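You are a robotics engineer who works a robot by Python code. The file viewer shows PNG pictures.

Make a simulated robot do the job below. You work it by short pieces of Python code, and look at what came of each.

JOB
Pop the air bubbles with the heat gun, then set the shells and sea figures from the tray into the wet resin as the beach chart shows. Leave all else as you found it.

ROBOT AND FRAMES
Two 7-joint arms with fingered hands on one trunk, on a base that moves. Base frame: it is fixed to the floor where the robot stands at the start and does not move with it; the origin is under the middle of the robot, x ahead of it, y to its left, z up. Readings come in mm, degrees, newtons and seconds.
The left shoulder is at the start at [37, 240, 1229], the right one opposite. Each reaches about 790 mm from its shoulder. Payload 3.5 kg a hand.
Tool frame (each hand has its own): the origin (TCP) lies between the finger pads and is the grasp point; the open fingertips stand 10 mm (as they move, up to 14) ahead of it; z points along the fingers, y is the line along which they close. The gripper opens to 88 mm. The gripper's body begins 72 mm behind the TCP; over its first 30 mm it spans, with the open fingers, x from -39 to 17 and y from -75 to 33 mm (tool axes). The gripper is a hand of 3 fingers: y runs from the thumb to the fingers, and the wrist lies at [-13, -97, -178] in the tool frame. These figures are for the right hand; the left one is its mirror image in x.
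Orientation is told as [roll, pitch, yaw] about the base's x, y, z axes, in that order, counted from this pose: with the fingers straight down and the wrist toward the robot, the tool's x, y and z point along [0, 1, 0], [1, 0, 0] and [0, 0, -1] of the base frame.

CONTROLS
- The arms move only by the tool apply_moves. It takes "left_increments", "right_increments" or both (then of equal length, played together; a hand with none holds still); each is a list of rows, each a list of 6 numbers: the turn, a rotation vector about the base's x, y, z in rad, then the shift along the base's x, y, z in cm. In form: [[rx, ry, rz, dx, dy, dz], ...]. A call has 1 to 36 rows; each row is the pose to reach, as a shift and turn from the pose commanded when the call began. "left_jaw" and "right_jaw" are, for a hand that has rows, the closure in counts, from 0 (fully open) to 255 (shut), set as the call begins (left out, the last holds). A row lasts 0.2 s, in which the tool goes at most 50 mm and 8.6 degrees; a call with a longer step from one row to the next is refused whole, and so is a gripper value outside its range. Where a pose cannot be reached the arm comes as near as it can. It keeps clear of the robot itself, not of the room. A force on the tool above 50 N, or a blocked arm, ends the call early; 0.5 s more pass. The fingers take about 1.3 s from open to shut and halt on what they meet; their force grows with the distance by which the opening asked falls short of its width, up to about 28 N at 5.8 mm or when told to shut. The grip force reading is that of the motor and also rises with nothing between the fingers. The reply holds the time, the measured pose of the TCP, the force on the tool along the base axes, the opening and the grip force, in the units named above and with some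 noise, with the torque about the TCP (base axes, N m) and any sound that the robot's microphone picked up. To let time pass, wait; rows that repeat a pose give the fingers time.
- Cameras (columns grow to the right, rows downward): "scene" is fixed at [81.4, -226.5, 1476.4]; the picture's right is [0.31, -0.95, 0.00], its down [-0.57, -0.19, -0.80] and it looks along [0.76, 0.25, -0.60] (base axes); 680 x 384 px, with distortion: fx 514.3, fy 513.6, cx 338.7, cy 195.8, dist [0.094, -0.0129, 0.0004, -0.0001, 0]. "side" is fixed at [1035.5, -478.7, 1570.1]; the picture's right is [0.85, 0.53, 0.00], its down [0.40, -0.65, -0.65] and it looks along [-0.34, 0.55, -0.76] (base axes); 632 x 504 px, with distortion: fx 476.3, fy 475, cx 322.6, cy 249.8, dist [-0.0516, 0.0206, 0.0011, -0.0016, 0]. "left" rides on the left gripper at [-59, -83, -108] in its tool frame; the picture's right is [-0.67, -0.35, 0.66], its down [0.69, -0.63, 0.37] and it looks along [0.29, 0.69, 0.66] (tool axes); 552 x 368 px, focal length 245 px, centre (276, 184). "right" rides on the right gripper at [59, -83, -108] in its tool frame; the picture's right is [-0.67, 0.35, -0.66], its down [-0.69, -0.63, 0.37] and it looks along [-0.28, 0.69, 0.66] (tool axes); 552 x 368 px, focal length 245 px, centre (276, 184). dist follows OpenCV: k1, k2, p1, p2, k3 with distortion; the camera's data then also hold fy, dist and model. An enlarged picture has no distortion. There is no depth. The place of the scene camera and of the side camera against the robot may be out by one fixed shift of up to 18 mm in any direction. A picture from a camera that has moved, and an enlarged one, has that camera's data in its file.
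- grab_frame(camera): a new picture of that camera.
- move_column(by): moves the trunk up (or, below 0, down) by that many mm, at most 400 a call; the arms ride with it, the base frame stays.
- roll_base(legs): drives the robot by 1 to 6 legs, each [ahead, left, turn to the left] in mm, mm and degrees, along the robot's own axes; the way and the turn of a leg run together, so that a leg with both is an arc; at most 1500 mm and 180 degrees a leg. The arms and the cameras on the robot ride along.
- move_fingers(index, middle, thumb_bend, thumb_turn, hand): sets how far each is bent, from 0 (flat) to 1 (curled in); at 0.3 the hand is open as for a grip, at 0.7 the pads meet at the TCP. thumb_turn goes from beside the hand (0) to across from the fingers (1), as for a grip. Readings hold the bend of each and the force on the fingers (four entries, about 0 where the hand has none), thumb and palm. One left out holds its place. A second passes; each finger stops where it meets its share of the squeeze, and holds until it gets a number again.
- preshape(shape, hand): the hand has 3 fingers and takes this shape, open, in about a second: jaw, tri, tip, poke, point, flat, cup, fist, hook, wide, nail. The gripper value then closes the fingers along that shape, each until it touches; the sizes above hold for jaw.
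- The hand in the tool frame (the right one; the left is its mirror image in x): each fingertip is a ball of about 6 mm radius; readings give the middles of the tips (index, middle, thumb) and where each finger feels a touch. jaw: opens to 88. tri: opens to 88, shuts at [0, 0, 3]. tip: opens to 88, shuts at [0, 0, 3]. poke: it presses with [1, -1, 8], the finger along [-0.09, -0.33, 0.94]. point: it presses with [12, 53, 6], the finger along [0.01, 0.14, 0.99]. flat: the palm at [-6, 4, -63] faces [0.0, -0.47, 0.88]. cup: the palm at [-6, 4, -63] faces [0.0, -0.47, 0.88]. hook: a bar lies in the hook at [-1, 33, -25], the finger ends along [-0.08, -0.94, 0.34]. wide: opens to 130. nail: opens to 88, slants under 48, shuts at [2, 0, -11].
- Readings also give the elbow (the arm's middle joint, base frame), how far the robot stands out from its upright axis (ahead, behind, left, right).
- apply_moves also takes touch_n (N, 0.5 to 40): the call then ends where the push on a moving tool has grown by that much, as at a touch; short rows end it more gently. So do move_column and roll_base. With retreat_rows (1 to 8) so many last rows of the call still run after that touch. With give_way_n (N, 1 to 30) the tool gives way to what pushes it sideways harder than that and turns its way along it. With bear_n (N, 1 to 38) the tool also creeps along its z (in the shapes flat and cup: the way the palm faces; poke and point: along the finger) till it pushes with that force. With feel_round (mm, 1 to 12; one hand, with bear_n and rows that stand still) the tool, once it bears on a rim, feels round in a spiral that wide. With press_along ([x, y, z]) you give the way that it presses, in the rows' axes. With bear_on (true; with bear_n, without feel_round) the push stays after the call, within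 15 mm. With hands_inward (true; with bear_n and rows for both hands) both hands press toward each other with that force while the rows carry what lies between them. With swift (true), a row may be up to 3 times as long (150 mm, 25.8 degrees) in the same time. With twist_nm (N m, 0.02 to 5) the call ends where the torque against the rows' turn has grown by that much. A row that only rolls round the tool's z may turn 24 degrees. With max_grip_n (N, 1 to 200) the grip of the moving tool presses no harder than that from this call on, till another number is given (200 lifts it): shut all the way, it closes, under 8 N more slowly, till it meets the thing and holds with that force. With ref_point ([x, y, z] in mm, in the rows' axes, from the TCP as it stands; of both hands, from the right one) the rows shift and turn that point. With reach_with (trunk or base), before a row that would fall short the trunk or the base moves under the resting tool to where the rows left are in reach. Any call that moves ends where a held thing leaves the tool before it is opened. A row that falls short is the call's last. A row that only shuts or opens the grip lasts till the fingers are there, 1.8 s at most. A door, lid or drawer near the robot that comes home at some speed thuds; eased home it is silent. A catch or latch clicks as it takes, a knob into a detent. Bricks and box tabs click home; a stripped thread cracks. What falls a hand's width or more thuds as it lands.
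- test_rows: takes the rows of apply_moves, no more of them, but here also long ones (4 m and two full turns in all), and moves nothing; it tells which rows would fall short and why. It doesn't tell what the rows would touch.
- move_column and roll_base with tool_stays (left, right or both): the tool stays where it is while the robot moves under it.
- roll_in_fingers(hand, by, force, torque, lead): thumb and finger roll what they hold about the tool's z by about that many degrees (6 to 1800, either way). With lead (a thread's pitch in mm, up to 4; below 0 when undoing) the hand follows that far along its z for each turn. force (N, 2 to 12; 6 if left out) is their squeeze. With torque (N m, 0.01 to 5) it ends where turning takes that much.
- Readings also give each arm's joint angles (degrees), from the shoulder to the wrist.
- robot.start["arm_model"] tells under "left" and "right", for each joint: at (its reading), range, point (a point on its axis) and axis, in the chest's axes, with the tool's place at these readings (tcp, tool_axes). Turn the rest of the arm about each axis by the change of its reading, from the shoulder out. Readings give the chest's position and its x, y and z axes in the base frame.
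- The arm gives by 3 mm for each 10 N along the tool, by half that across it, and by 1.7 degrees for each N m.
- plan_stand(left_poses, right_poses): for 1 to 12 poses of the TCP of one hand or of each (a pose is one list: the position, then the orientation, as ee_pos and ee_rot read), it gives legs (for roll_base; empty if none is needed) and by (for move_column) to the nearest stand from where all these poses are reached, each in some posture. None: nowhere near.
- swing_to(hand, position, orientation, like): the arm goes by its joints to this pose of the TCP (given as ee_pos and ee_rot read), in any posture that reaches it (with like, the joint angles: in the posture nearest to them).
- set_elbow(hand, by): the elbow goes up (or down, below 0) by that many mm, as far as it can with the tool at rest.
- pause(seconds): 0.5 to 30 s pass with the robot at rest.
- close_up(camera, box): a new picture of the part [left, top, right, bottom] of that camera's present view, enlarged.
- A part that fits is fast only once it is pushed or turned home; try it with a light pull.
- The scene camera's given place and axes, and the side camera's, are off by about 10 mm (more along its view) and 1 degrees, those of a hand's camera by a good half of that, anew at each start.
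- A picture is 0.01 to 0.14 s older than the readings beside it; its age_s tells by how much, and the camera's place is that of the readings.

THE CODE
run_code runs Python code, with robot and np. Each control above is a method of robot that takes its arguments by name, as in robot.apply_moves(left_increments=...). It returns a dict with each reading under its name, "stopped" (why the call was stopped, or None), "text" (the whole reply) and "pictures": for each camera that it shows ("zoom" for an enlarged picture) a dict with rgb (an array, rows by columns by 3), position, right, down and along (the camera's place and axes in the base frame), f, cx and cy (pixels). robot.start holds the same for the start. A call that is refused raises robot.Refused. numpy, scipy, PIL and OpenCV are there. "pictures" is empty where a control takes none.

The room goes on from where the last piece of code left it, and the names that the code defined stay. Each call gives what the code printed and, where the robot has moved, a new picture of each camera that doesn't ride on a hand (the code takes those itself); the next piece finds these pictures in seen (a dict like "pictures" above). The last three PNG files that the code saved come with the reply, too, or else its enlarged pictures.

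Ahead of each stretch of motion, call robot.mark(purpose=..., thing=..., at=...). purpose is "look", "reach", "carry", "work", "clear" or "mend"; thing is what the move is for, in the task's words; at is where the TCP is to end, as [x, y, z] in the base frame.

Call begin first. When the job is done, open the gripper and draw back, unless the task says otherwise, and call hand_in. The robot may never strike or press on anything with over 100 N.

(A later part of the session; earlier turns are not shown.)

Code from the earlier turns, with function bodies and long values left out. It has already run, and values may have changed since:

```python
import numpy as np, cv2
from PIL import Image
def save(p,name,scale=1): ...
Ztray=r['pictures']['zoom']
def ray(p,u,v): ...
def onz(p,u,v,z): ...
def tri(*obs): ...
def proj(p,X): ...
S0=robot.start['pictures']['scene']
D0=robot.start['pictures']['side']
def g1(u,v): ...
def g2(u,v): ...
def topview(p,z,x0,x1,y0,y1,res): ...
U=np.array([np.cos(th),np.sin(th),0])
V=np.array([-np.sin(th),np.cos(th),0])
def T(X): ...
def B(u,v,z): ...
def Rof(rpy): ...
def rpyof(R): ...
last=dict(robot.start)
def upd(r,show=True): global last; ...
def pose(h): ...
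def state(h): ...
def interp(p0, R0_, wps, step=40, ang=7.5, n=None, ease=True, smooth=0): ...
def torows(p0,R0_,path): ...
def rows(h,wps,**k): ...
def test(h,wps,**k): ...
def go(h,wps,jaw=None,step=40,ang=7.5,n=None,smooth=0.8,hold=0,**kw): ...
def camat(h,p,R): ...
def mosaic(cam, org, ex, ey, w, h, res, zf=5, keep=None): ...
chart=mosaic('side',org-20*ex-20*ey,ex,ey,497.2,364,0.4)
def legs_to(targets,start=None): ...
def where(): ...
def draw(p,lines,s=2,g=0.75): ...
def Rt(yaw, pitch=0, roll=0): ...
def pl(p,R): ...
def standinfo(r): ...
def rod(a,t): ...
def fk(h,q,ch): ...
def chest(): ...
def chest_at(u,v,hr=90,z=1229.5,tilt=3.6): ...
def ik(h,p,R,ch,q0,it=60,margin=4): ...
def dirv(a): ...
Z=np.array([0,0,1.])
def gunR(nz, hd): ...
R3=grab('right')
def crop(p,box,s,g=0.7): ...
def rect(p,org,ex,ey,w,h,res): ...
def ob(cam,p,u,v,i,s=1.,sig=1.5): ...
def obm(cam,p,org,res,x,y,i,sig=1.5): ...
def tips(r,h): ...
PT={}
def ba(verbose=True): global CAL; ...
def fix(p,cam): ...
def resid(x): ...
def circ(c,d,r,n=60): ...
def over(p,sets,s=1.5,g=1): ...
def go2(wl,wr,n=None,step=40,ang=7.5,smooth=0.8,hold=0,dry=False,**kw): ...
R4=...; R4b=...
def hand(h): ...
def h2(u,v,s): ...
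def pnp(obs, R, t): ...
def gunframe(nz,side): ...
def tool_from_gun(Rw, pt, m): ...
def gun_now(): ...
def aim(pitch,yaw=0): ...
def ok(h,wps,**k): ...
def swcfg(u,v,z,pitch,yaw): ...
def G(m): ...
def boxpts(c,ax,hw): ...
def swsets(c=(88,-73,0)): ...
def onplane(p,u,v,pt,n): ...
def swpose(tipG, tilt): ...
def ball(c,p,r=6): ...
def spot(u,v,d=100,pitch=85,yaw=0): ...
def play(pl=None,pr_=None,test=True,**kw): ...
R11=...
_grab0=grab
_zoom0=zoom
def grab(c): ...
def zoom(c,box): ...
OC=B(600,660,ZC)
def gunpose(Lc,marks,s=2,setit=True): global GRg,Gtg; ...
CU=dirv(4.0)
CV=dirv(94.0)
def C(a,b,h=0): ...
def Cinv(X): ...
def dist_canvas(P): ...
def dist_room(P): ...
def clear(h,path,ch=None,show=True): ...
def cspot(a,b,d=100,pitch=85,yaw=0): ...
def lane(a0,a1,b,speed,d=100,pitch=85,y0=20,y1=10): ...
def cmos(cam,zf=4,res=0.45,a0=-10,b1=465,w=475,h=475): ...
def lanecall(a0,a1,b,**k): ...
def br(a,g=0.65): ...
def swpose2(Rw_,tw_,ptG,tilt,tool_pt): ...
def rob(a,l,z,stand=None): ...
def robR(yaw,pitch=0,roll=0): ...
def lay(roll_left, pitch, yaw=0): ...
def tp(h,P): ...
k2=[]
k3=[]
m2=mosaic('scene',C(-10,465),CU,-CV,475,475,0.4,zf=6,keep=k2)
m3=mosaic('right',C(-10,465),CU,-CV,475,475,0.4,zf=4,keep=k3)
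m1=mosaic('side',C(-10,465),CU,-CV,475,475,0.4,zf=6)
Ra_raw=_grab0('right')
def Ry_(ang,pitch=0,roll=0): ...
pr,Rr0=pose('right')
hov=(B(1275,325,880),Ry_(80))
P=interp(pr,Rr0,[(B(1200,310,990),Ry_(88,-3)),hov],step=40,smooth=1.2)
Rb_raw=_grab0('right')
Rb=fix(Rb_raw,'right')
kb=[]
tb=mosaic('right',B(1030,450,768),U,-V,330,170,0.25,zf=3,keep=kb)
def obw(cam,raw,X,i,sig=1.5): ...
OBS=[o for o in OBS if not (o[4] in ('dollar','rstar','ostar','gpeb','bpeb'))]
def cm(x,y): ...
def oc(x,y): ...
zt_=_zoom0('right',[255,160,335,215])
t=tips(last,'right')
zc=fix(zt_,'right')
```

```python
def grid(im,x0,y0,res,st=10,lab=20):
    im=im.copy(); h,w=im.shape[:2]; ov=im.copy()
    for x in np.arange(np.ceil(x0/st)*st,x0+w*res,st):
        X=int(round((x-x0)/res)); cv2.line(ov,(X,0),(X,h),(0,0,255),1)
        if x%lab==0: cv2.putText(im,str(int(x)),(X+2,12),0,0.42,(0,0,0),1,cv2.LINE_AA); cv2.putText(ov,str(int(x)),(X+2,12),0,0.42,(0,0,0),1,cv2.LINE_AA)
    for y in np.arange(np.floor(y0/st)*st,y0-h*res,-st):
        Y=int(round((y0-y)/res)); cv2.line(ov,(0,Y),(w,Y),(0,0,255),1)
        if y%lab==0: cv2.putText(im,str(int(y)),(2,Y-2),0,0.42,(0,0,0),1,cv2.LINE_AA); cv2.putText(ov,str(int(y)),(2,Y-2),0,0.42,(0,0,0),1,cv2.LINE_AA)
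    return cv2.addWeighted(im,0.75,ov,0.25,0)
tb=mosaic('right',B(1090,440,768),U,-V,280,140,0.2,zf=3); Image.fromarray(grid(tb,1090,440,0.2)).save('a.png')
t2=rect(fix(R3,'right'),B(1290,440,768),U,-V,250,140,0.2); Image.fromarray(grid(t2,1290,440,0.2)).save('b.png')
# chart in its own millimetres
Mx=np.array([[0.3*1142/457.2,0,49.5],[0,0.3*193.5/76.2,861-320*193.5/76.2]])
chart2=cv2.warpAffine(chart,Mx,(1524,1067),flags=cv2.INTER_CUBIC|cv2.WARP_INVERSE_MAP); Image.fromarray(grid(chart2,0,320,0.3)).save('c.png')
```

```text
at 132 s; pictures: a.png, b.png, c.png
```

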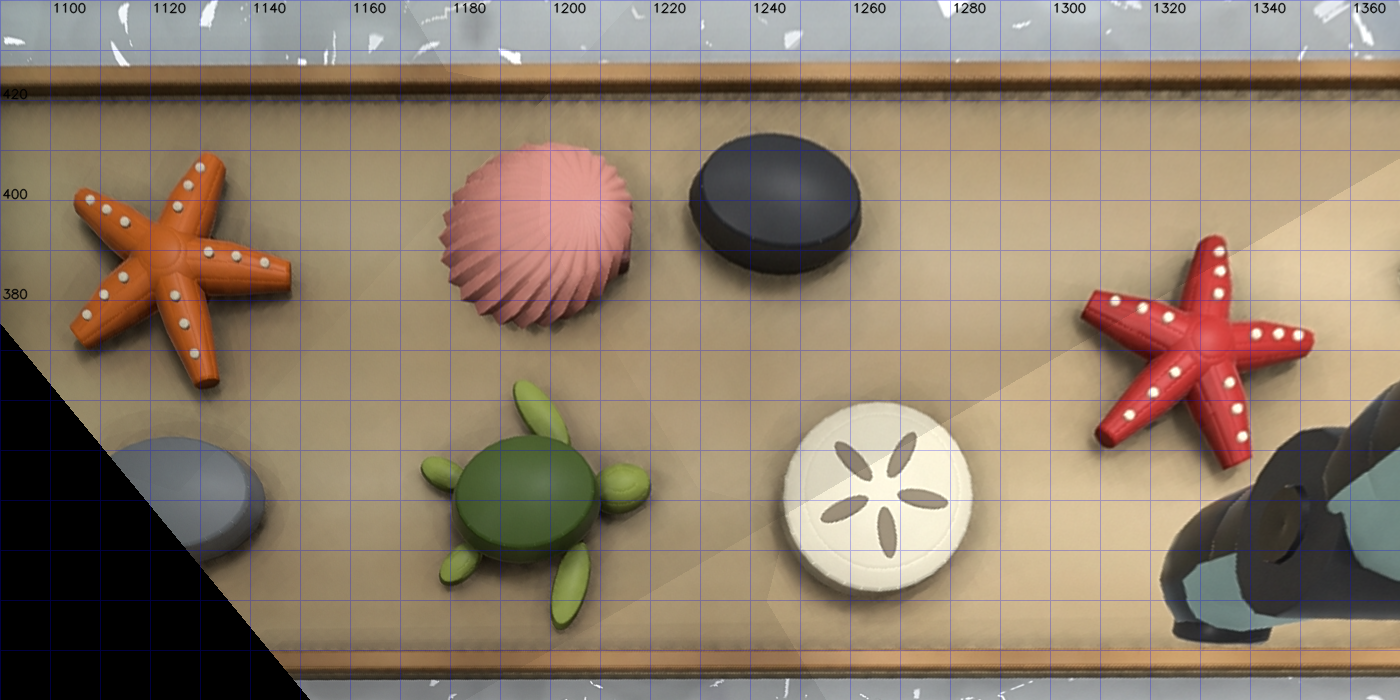

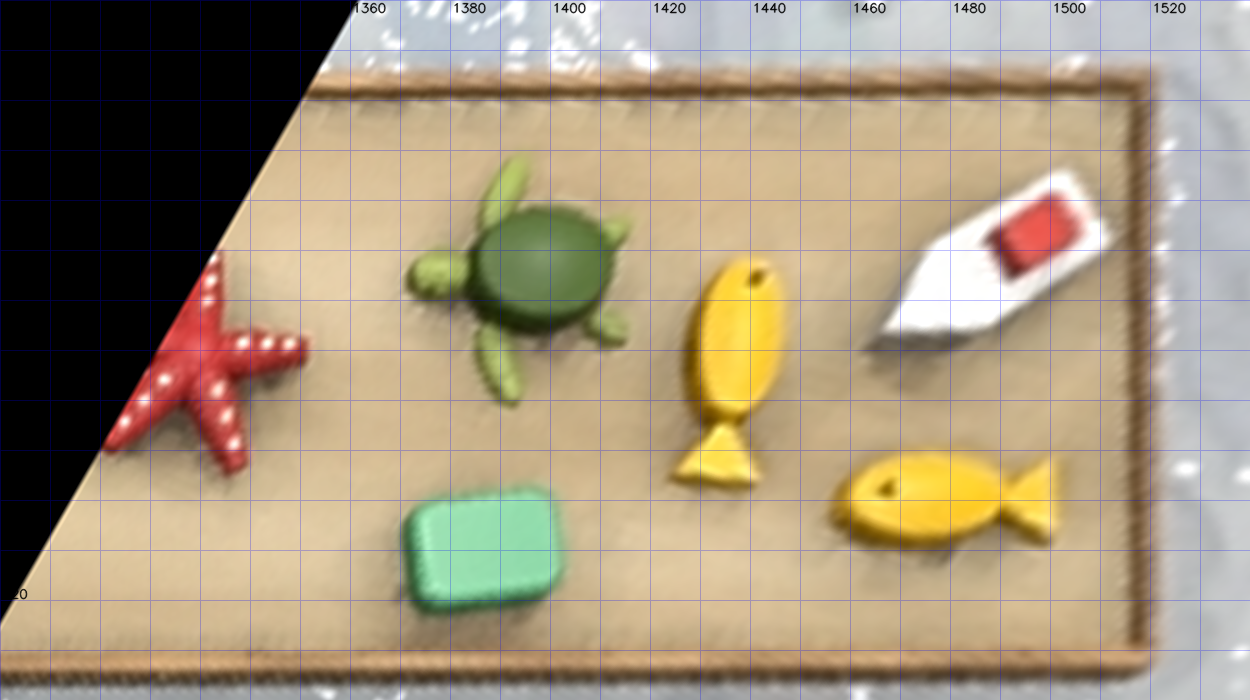

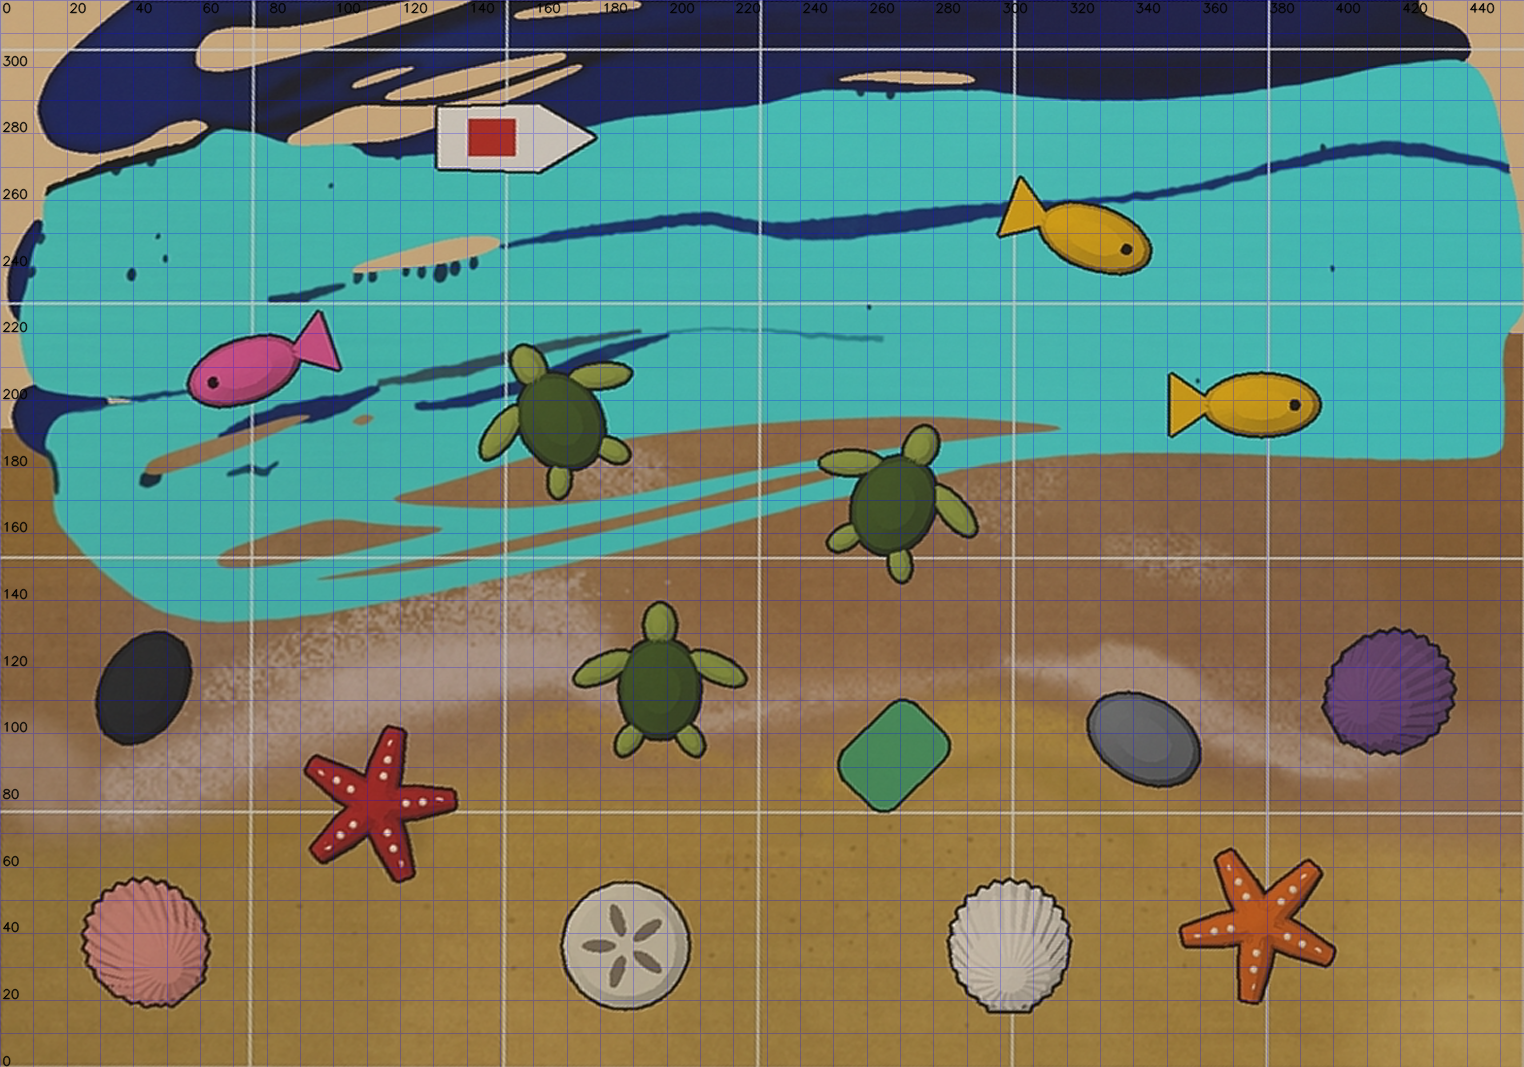

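```python
GOAL={'dollar':(187.8,36.2,36),'rstar':(112.2,78.8,4.4),'ostar':(378,41.9,-26),'pink':(43.8,37.1,112),'white':(302.7,36.2,90),'purple':(416.7,112.4,40),'bpeb':(43.2,113.6,62),'gpeb':(342.9,98.3,-30),'glass':(268.2,93.2,47),
 'T3':(198,113.3,90),'T1':(168.6,193.7,121),'T2':(267.9,168.5,63),'Y1':(328.5,248.6,-21),'Y2':(378.6,198.5,0),'pfish':(73.5,208.7,200),'boat':(147.6,278.6,0)}
def goal(k):
    a,b,h=GOAL[k]; t=T(C(a+2.7,b+0.7)); return t[0],t[1],h+4.05
def tipmid():
    f=np.array(last['right_fingertips']); return (f[0]+f[2])/2
def tcp_for(u,v,zlow,yh):
    # TCP so that the middle between the tips is over (u,v) and the lowest tip at zlow
    R=Ry_(yh); m=np.array([0.4,-0.7,0]); return B(u,v,zlow+9.2)-R@m,R
pr,Rr0=pose('right'); p1,R1_=tcp_for(1265.7,338.5,778,30)
P=interp(pr,Rr0,[(p1+Z*25,R1_),(p1,R1_)],step=25,smooth=0.5); clear('right',P)
robot.mark(purpose='reach',thing='sand dollar',at=[float(x) for x in p1-Z*15])
r=play(None,P,right_jaw=100); hand('right')
Rc_raw=_zoom0('right',[170,150,370,330]); Rc=fix(Rc_raw,'right'); t=tips(last,'right')
def ring(u,v,z,r): 
    a=np.linspace(0,2*np.pi,60); return np.array([B(u+r*np.cos(x),v+r*np.sin(x),z) for x in a])
Image.fromarray(over(Rc,[(ring(1265.7,338.5,773,18.8),(255,0,0)),(ring(1265.7,338.5,763,18.8),(0,0,255)),(ball(t[0],Rc),(0,255,0)),(ball(t[2],Rc),(0,255,0))],2)).save('a.png')
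```

```text
right {'wrist': (69, 'canvas', 8), 'flange': (72, 'canvas', 8), 'cam': (41, 'canvas', 8), 'knuckles': (71, 'table', 8), 'forearm(low elbow)': (42, 'canvas', 8), 'elbow(low)': (89, 'canvas', 0)}
t 134.0 stopped None
right {'ee_pos': [1636.6, -100.3, 786.1], 'ee_rot': [0.0, 0.0, 20.0], 'wrist_force': [0.4, -0.2, 0.5], 'torque': [0.01, 0.02, 0.01], 'width': 53.7, 'grasp_force': 0.0, 'joint angles': [-13.0, 43.5, 9.7, 95.4, 43.5, -109.0, 133.7], 'elbow': [1656.4, -407.8, 1015.8]}
['chest position: [1277.2, -648.5, 1225.0]']
{'ee_pos': [1636.6, -100.3, 786.1], 'wrist_force': [0.4, -0.2, 0.5], 'mean force': [-0.15, 0.04, 0.17], 'torque': [0.01, 0.02, 0.01], 'width': 53.7, 'grasp_force': 0.0, 'bend': [0.46, 0.93, 0.45, 0.99], 'finger forces': [0.0, 0.0, 0.1, 0.0, 0.0, 0.1], 'fingertips': [[1.9, 32.1, 2.3], [-7.0, -2.8, -39.6], [-0.1, -33.3, 3.9]], 'touch': [[0.9, 2.6, 2.0], None, [1.5, -5.0, 2.2]]}
at 134 s; pictures: scene, side, a.png
```

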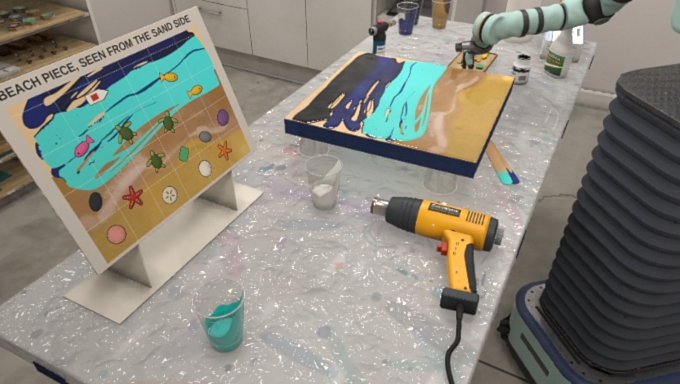

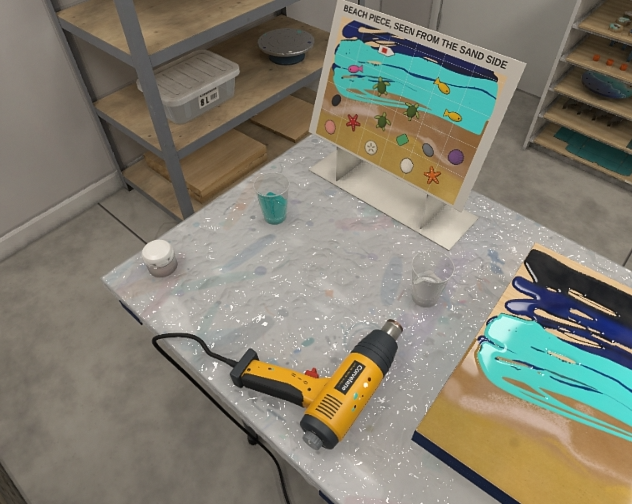

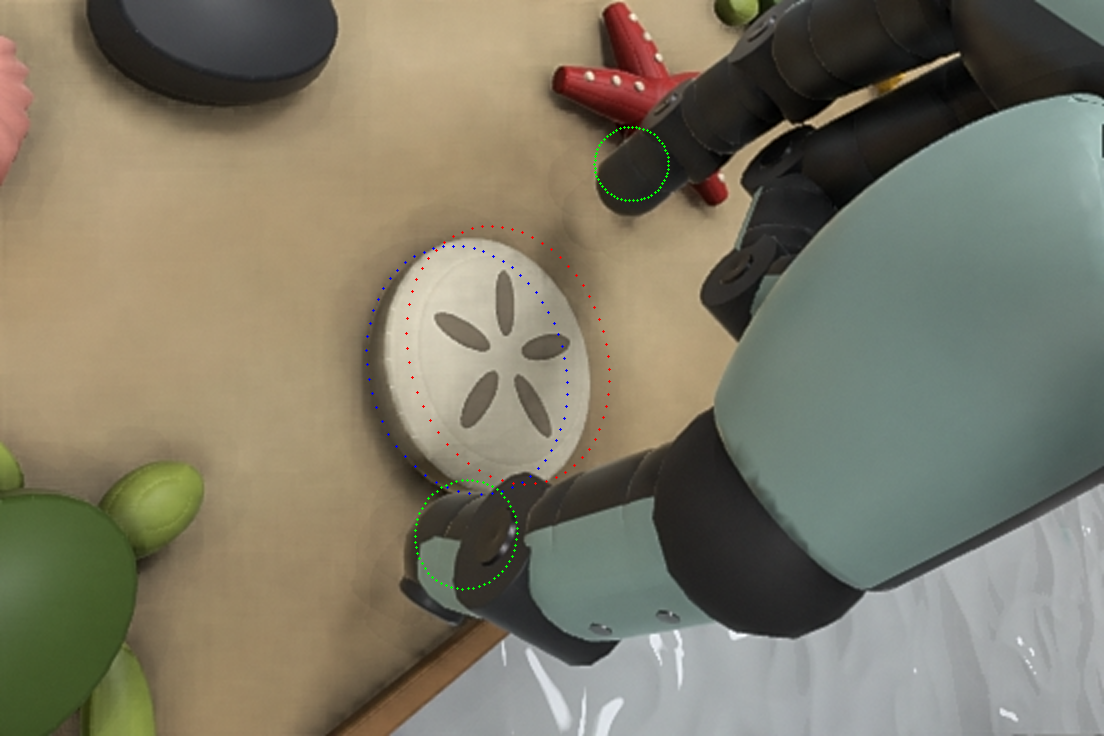

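```python
ob('right',Rc_raw,505,358,'dollar',2,2)
pr,Rr0=pose('right')
r=play(None,[(pr-Z*d,Rr0) for d in (4,8,10,12,13.5,15,16.5,18,19.5)],touch_n=1.5); hand('right'); print(T(pose('right')[0]))
Rc=zoom('right',[170,150,370,330]); t=tips(last,'right')
Image.fromarray(over(Rc,[(ring(1265.7,338.5,763,18.8),(0,0,255)),(ball(t[0],Rc),(0,255,0)),(ball(t[2],Rc),(0,255,0))],2)).save('a.png')
```

```text
t 135.6 stopped stopped in row 5 (right hand): the force on the tool changed by as much as was asked; the commanded pose now lies on the row's line, as far along as the tool got
right {'ee_pos': [1636.3, -100.2, 775.8], 'ee_rot': [0.0, 0.0, 20.0], 'wrist_force': [0.3, 0.0, 1.2], 'torque': [-0.02, 0.04, 0.04], 'width': 54.9, 'grasp_force': 0.0, 'joint angles': [-12.6, 43.2, 8.6, 93.6, 41.9, -106.8, 133.2], 'elbow': [1653.9, -405.9, 1011.7]}
['chest position: [1277.0, -648.5, 1225.0]']
{'ee_pos': [1636.3, -100.2, 775.8], 'wrist_force': [0.3, 0.0, 1.2], 'mean force': [-0.15, 0.04, 0.17], 'torque': [-0.02, 0.04, 0.04], 'width': 54.9, 'grasp_force': 0.0, 'bend': [0.45, 0.93, 0.45, 1.0], 'finger forces': [0.3, 0.0, 0.0, 0.0, 0.4, 0.0], 'fingertips': [[-0.2, 33.1, 3.3], [-7.0, -2.8, -39.6], [-0.1, -31.9, 2.9]], 'touch': [None, None, [3.7, -38.5, 10.0]]}
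[1267.6  339.6  775.8]
at 136 s; pictures: scene, side, a.png
```

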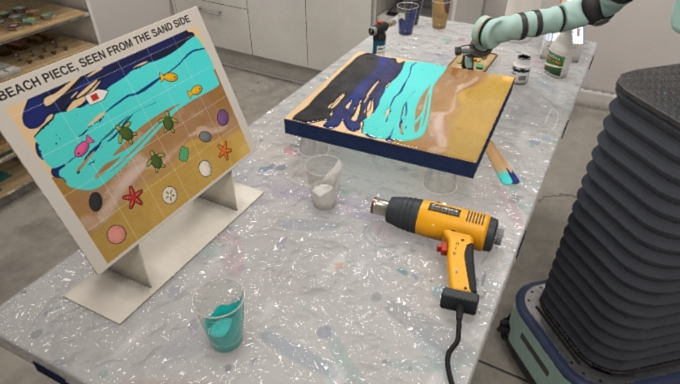

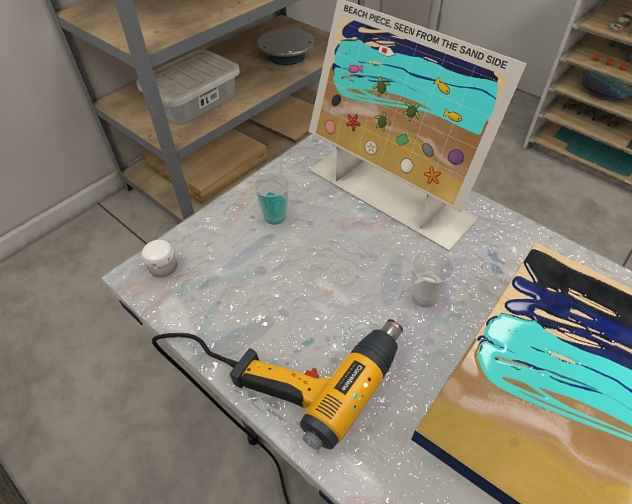

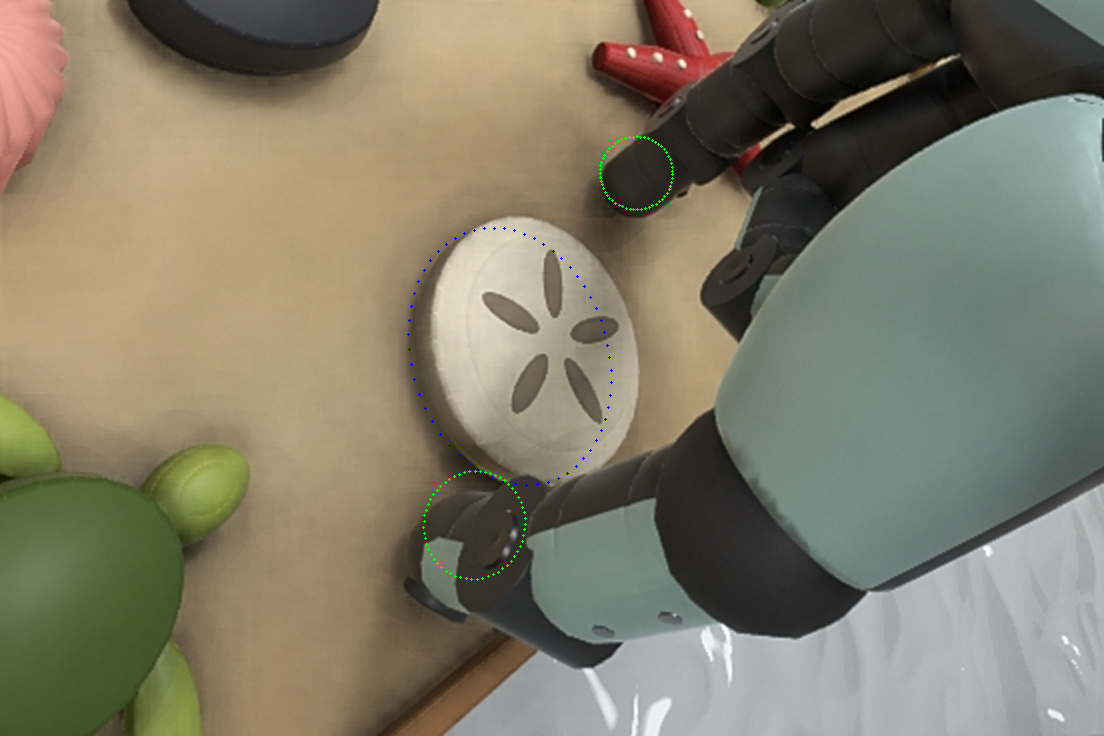

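```python
r=upd(robot.apply_moves(right_increments=[[0]*6],right_jaw=255,max_grip_n=5)); hand('right')
robot.mark(purpose='carry',thing='sand dollar',at=[float(x) for x in pose('right')[0]+Z*20])
pr,Rr0=pose('right')
if last['right_grasp_force']<2: r=upd(robot.pause(seconds=0.5)); hand('right')
r=play(None,[(pr+Z*d,Rr0) for d in (3,10,20)]); hand('right')
Rc=zoom('right',[170,150,370,330]); t=tips(last,'right')
Image.fromarray(over(Rc,[(ball(t[0],Rc),(0,255,0)),(ball(t[2],Rc),(0,255,0))],2)).save('a.png')
```

```text
t 136.2 stopped None
{'ee_pos': [1636.4, -100.3, 776.1], 'wrist_force': [0.1, -0.1, 1.7], 'mean force': [-0.08, -0.11, 0.97], 'torque': [0.0, -0.02, -0.02], 'width': 43.5, 'grasp_force': 0.1, 'bend': [0.51, 0.93, 0.48, 1.0], 'finger forces': [0.9, 0.0, 0.1, 0.0, 0.6, 0.0], 'fingertips': [[-1.4, 25.4, 3.0], [-7.0, -2.8, -39.6], [-0.6, -28.4, 2.9]], 'touch': [[2.1, 29.2, 11.0], None, [2.6, -31.9, 9.6]]}
t 136.8 stopped None
{'ee_pos': [1636.8, -100.4, 776.6], 'wrist_force': [1.0, 0.7, 2.6], 'mean force': [0.59, -0.11, 2.27], 'torque': [0.03, -0.04, -0.02], 'width': 31.7, 'grasp_force': 2.5, 'bend': [0.55, 0.93, 0.55, 1.0], 'finger forces': [3.5, 0.2, 0.0, 0.1, 1.4, 0.0], 'fingertips': [[0.6, 21.3, 4.0], [-7.0, -2.8, -39.6], [0.4, -25.4, 2.5]], 'touch': [[2.3, 20.7, 8.2], None, [0.4, -21.0, 5.3]]}
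t 138.1 stopped stopped in row 3 (right hand): the held thing left the tool; the commanded pose is now the measured one
right {'ee_pos': [1636.7, -101.0, 792.6], 'ee_rot': [0.0, 0.0, 20.0], 'wrist_force': [-0.8, 1.1, 1.1], 'torque': [-0.01, 0.01, 0.01], 'width': 10.3, 'grasp_force': 0.1, 'joint angles': [-13.3, 43.1, 10.9, 96.7, 44.1, -110.7, 133.4], 'elbow': [1654.4, -407.2, 1011.3]}
['chest position: [1277.1, -648.4, 1225.0]']
{'ee_pos': [1636.7, -101.0, 792.6], 'wrist_force': [-0.8, 1.1, 1.1], 'mean force': [0.59, -0.11, 2.27], 'torque': [-0.01, 0.01, 0.01], 'width': 10.3, 'grasp_force': 0.1, 'bend': [0.66, 0.93, 0.64, 1.0], 'finger forces': [0.0, 0.0, 0.1, 0.0, 0.0, 0.0], 'fingertips': [[0.6, 8.2, 4.1], [-7.0, -2.8, -39.6], [-0.4, -13.6, 3.2]], 'touch': [[2.3, 20.7, 8.2], None, [0.4, -21.0, 5.3]]}
at 138 s; pictures: scene, side, a.png
```

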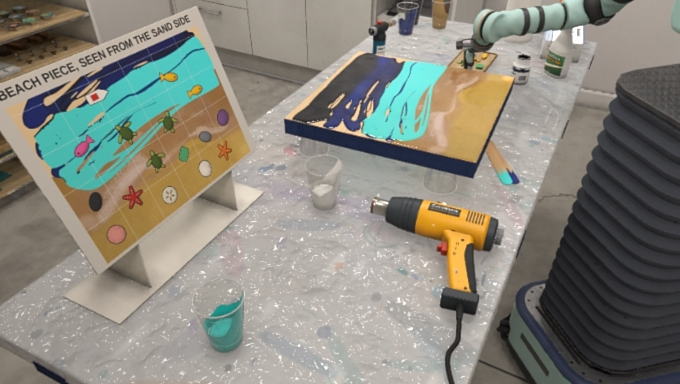

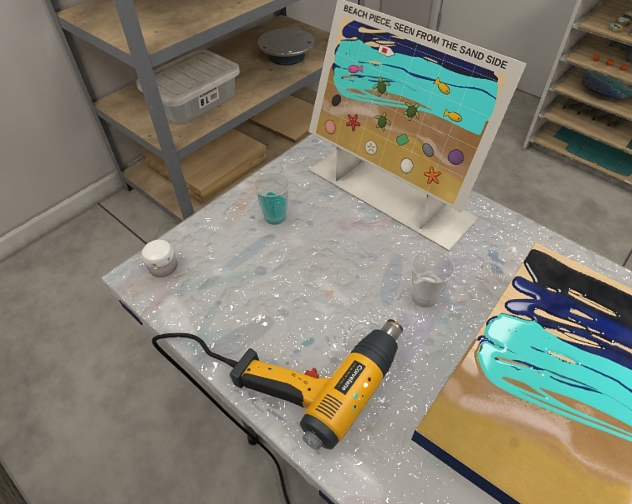

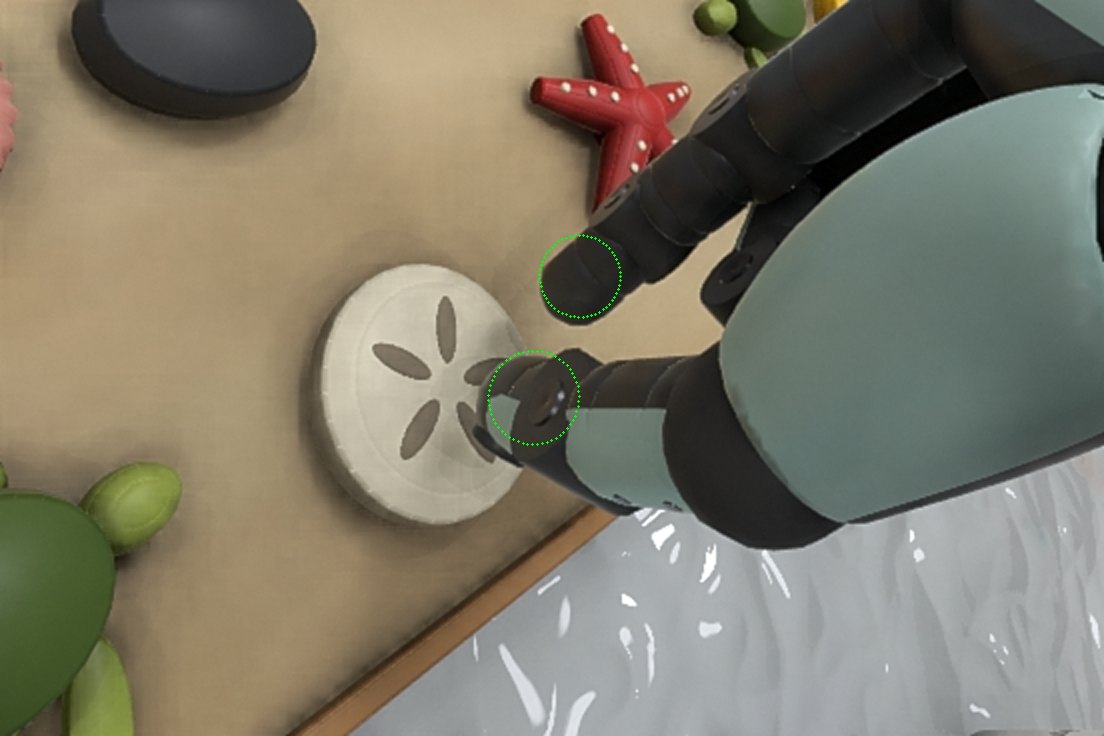

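```python
robot.mark(purpose='mend',thing='sand dollar',at=[float(x) for x in B(1264,337,775)])
r=upd(robot.preshape(shape='nail',hand='right')); hand('right')
r=upd(robot.apply_moves(right_increments=[[0]*6],right_jaw=120)); hand('right')
Rc_raw=_zoom0('right',[170,150,370,330]); Rc=fix(Rc_raw,'right'); t=tips(last,'right')
Image.fromarray(over(Rc,[(ball(t[0],Rc),(0,255,0)),(ball(t[2],Rc),(0,255,0))],2)).save('a.png')
Image.fromarray(grid(mosaic('right',B(1220,380,769),U,-V,90,80,0.1,zf=3),1220,380,0.1)).save('b.png')
Sc=grab('scene'); q=proj(Sc,pose('right')[0])[0]; save(zoom('scene',[q[0]-40,q[1]-25,q[0]+40,q[1]+20]),'c.png',1.5)
```

```text
t 139.1 stopped None
{'ee_pos': [1636.7, -101.0, 792.7], 'wrist_force': [0.0, 0.3, 0.1], 'mean force': [0.59, -0.11, 2.27], 'torque': [-0.02, -0.02, -0.02], 'width': 78.6, 'grasp_force': 0.1, 'bend': [0.33, 0.93, 0.35, 0.98], 'finger forces': [0.0, 0.1, 0.0, 0.0, 0.0, 0.0], 'fingertips': [[-0.2, 46.0, 3.2], [-7.0, -2.8, -39.6], [0.8, -47.6, 1.6]], 'touch': [[2.3, 20.7, 8.2], None, [0.4, -21.0, 5.3]]}
t 141.5 stopped None
{'ee_pos': [1636.5, -101.6, 792.4], 'wrist_force': [0.2, 0.5, -0.3], 'mean force': [-0.17, 0.03, 0.13], 'torque': [0.0, 0.0, -0.03], 'width': 47.5, 'grasp_force': 0.1, 'bend': [0.56, 0.93, 0.38, 1.0], 'finger forces': [0.0, 0.0, 0.1, 0.0, 0.0, 0.1], 'fingertips': [[0.3, 29.0, -10.2], [-6.9, -3.1, -39.4], [0.2, -30.2, -10.7]], 'touch': [[2.3, 20.7, 8.2], None, [0.4, -21.0, 5.3]]}
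at 141 s; pictures: scene, side, a.png, b.png, c.png
```

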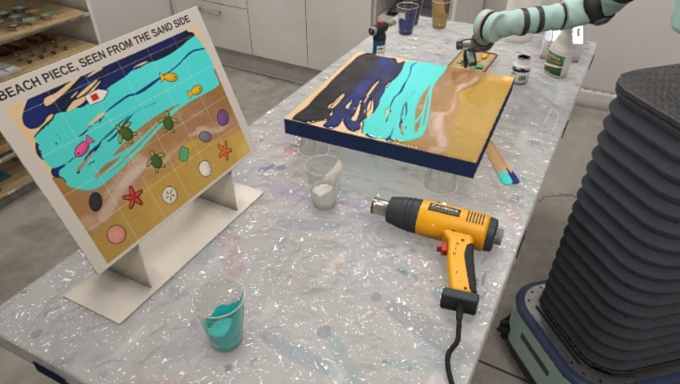

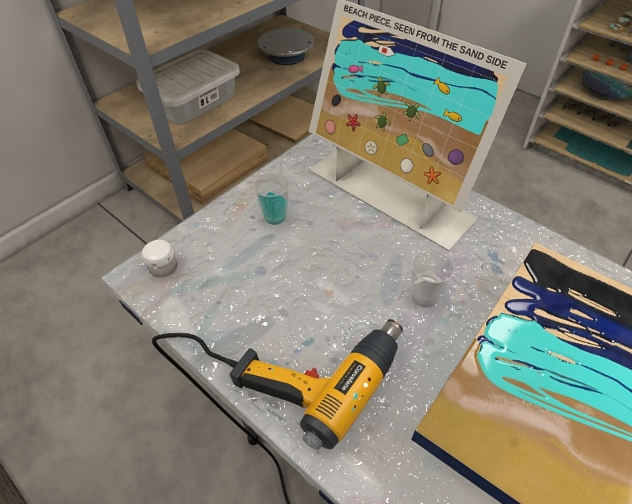

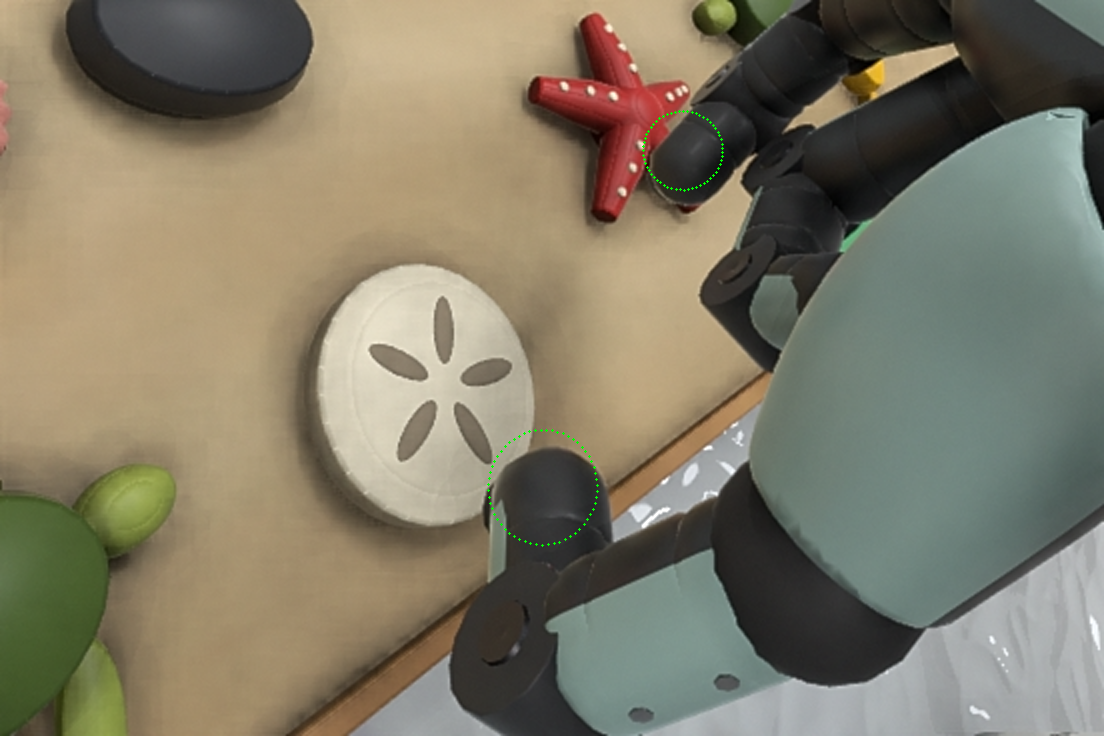

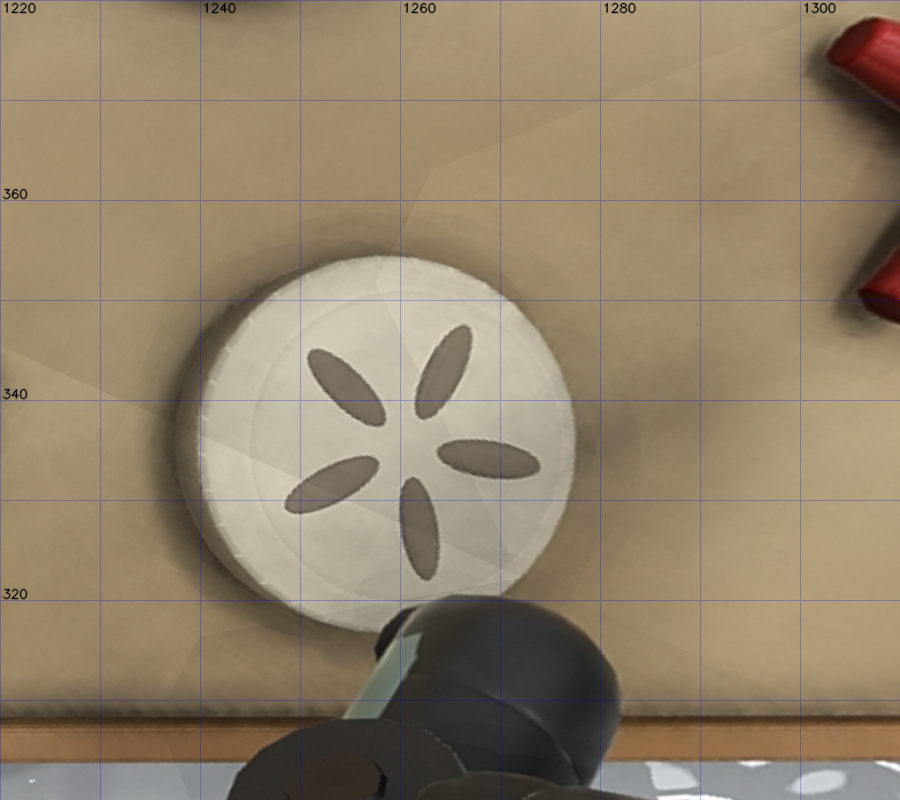

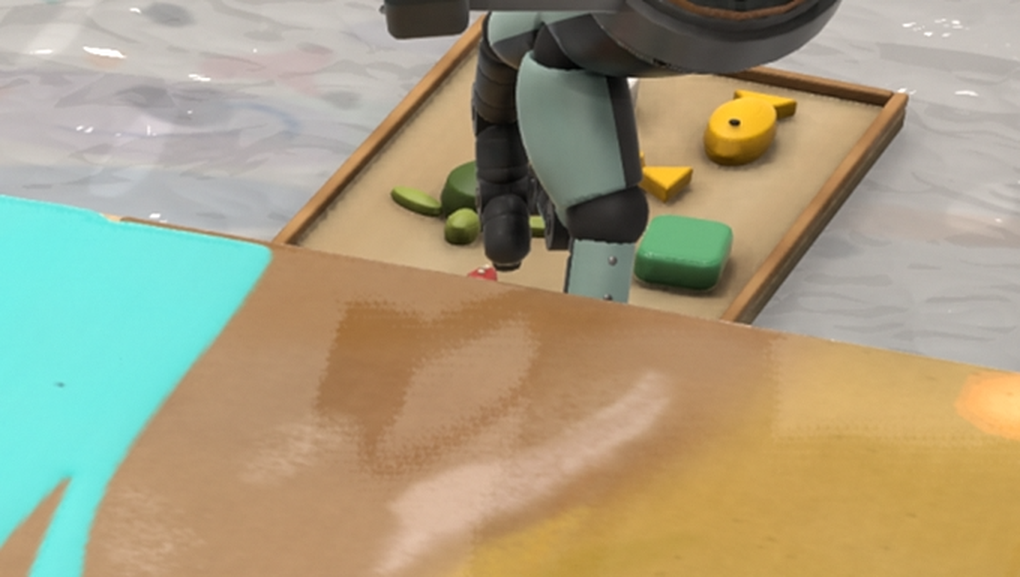

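```python
def npose(u,v,z,yh):
    R=Ry_(yh); return B(u,v,z)-R@np.array([0.6,-0.6,0]),R
pr,Rr0=pose('right'); p1,R1_=npose(1258.6,335.7,768,22)
robot.mark(purpose='reach',thing='sand dollar',at=[float(x) for x in p1-Z*7])
P=interp(pr,Rr0,[(p1+Z*8,R1_),(p1,R1_)],step=8,ang=4,ease=False)+[(p1-Z*d,R1_) for d in (2,4,6,8,10)]; clear('right',P)
r=play(None,P,touch_n=2); hand('right'); print(T(pose('right')[0]))
Rc=zoom('right',[170,150,370,330]); Image.fromarray(over(Rc,[],2)).save('a.png')
r=upd(robot.apply_moves(right_increments=[[0]*6]*4,right_jaw=255,max_grip_n=5,bear_n=3)); hand('right'); print(T(pose('right')[0]))
Rc=zoom('right',[170,150,370,330]); Image.fromarray(over(Rc,[],2)).save('b.png')
```

```text
right {'wrist': (37, 'canvas', 8), 'flange': (55, 'canvas', 8), 'cam': (30, 'canvas', 8), 'knuckles': (42, 'table', 8), 'forearm(low elbow)': (22, 'canvas', 8), 'elbow(low)': (94, 'spray', 0)}
t 144.0 stopped stopped in row 9 (right hand): the force on the tool changed by as much as was asked; the commanded pose now lies on the row's line, as far along as the tool got
right {'ee_pos': [1627.2, -103.8, 763.1], 'ee_rot': [0.1, 0.2, 12.4], 'wrist_force': [-0.5, 0.0, 0.9], 'torque': [-0.02, -0.02, -0.01], 'width': 47.9, 'grasp_force': 0.1, 'joint angles': [-8.8, 38.7, 9.7, 90.0, 40.9, -112.1, 139.1], 'elbow': [1634.1, -403.1, 990.7]}
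['chest position: [1276.9, -648.6, 1225.0]']
{'ee_pos': [1627.2, -103.8, 763.1], 'wrist_force': [-0.5, 0.0, 0.9], 'mean force': [-0.17, 0.03, 0.13], 'torque': [-0.02, -0.02, -0.01], 'width': 47.9, 'grasp_force': 0.1, 'bend': [0.56, 0.93, 0.38, 1.0], 'finger forces': [0.7, 0.0, 0.1, 0.0, 0.3, 0.0], 'fingertips': [[0.3, 29.0, -10.2], [-6.9, -3.1, -39.4], [0.2, -30.2, -10.7]], 'touch': [[2.4, 27.0, -4.3], None, [-3.2, -27.1, -3.2]]}
[1259.2  334.4  763.1]
t 146.2 stopped None
{'ee_pos': [1628.4, -102.8, 761.9], 'wrist_force': [0.1, -0.8, 2.3], 'mean force': [-0.31, -0.84, 2.79], 'torque': [0.06, 0.01, -0.02], 'width': 31.1, 'grasp_force': 4.9, 'bend': [0.67, 1.0, 0.45, 1.0], 'finger forces': [7.6, 0.1, 0.1, 0.0, 7.0, 0.1], 'fingertips': [[1.0, 21.7, -10.9], [-7.4, -1.6, -48.5], [0.9, -23.4, -11.7]], 'touch': [[2.1, 16.9, -9.0], None, [2.5, -19.2, -9.9]]}
[1260.3  335.6  761.9]
at 146 s; pictures: scene, side, a.png, b.png
```

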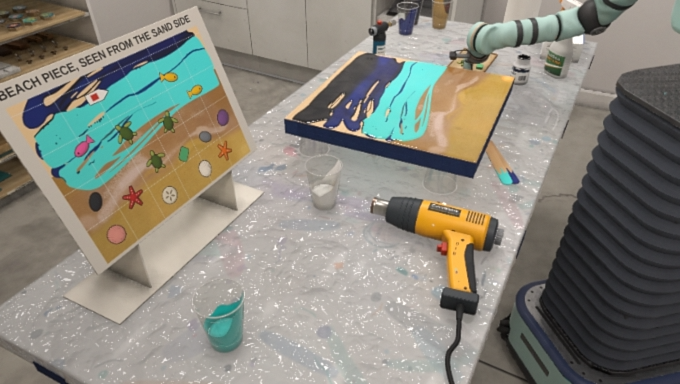

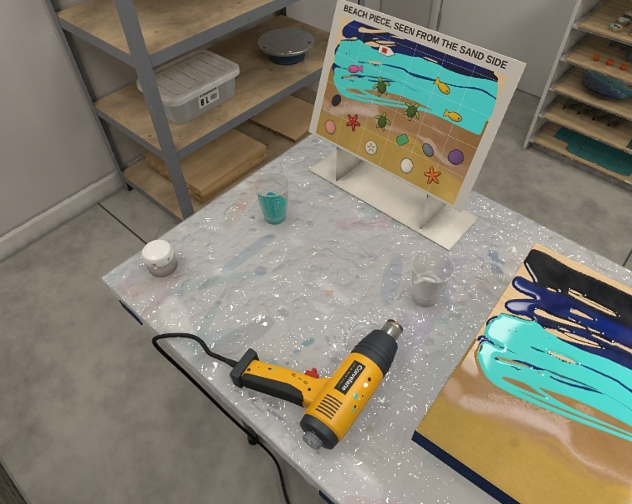

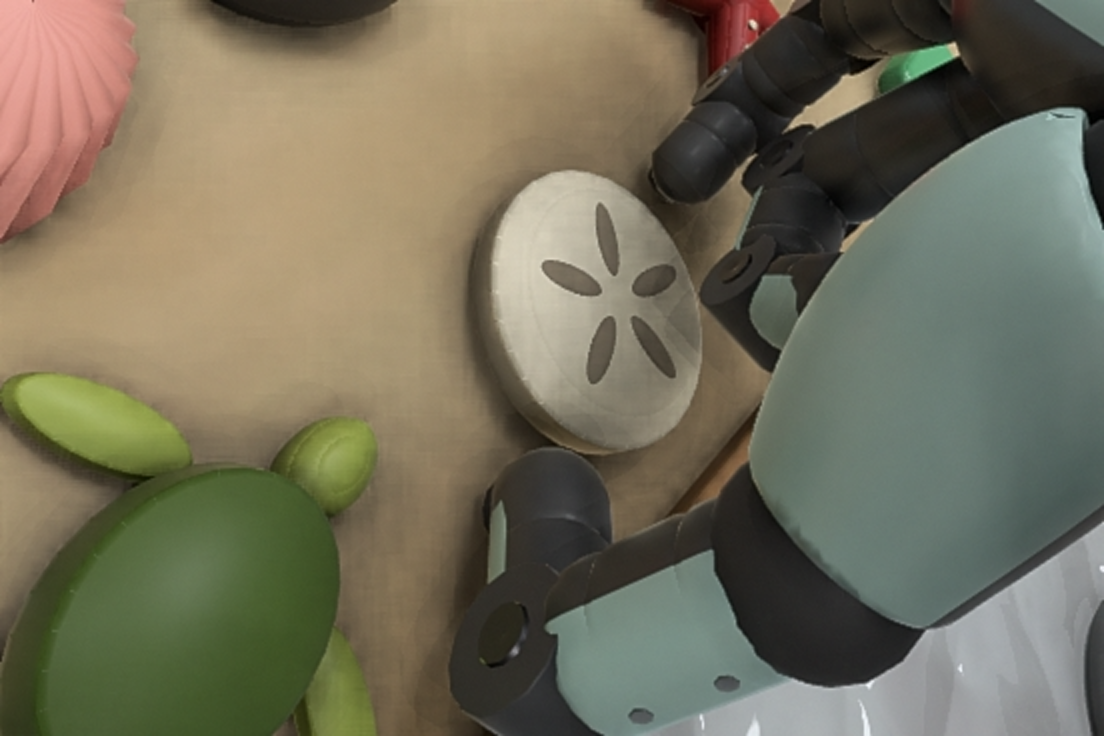

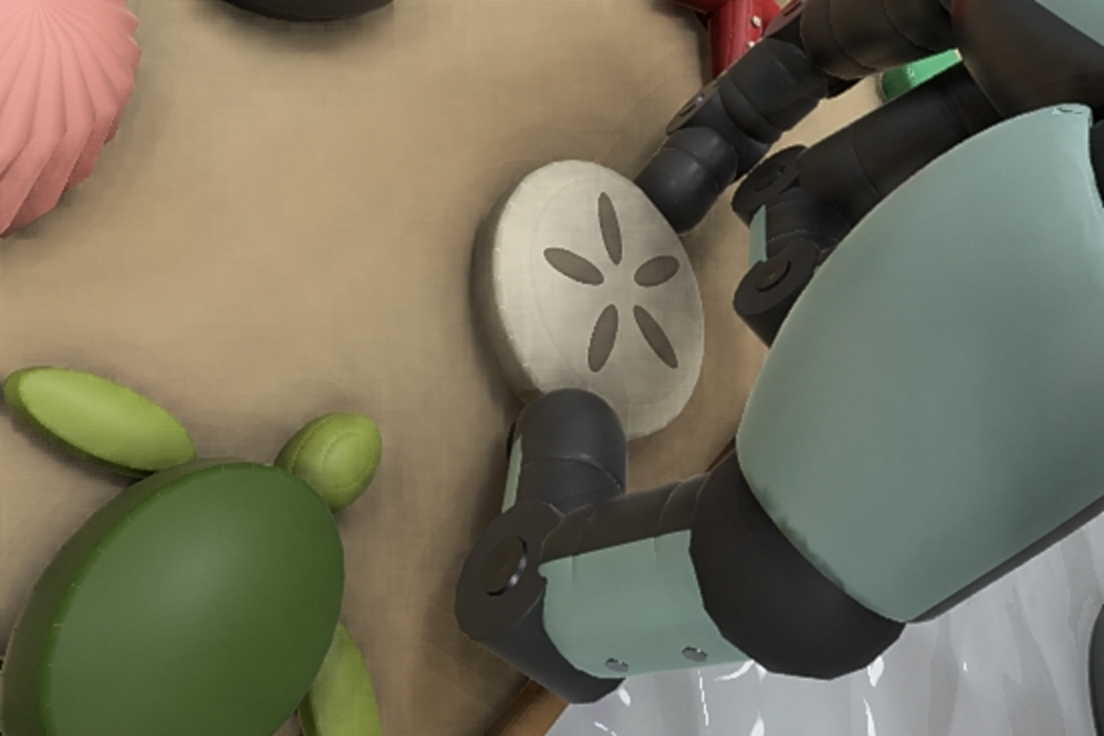

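```python
pr,Rr0=pose('right'); zgrasp=pr[2]
robot.mark(purpose='carry',thing='sand dollar',at=[float(x) for x in pr+Z*32])
r=play(None,[(pr+Z*d,Rr0) for d in (6,14,22,32)]); hand('right')
Rc=zoom('right',[170,150,370,330]); Image.fromarray(over(Rc,[],2)).save('a.png')
```

```text
t 147.5 stopped None
right {'ee_pos': [1628.2, -102.3, 792.3], 'ee_rot': [0.2, 0.3, 12.4], 'wrist_force': [0.3, 0.0, -0.7], 'torque': [-0.01, 0.0, 0.01], 'width': 27.6, 'grasp_force': 5.4, 'joint angles': [-9.4, 38.1, 13.9, 95.4, 44.2, -119.4, 139.4], 'elbow': [1631.2, -406.9, 992.7]}
['chest position: [1276.8, -649.1, 1225.5]']
{'ee_pos': [1628.2, -102.3, 792.3], 'wrist_force': [0.3, 0.0, -0.7], 'mean force': [-0.31, -0.84, 2.79], 'torque': [-0.01, 0.0, 0.01], 'width': 27.6, 'grasp_force': 5.4, 'bend': [0.71, 1.0, 0.48, 1.0], 'finger forces': [0.0, 0.0, 0.0, 0.0, 0.0, 0.0], 'fingertips': [[1.8, 16.9, -10.9], [-7.4, -1.6, -48.5], [0.6, -21.2, -11.8]], 'touch': [[2.1, 16.9, -9.0], None, [2.5, -19.2, -9.9]]}
at 148 s; pictures: scene, side, a.png
```

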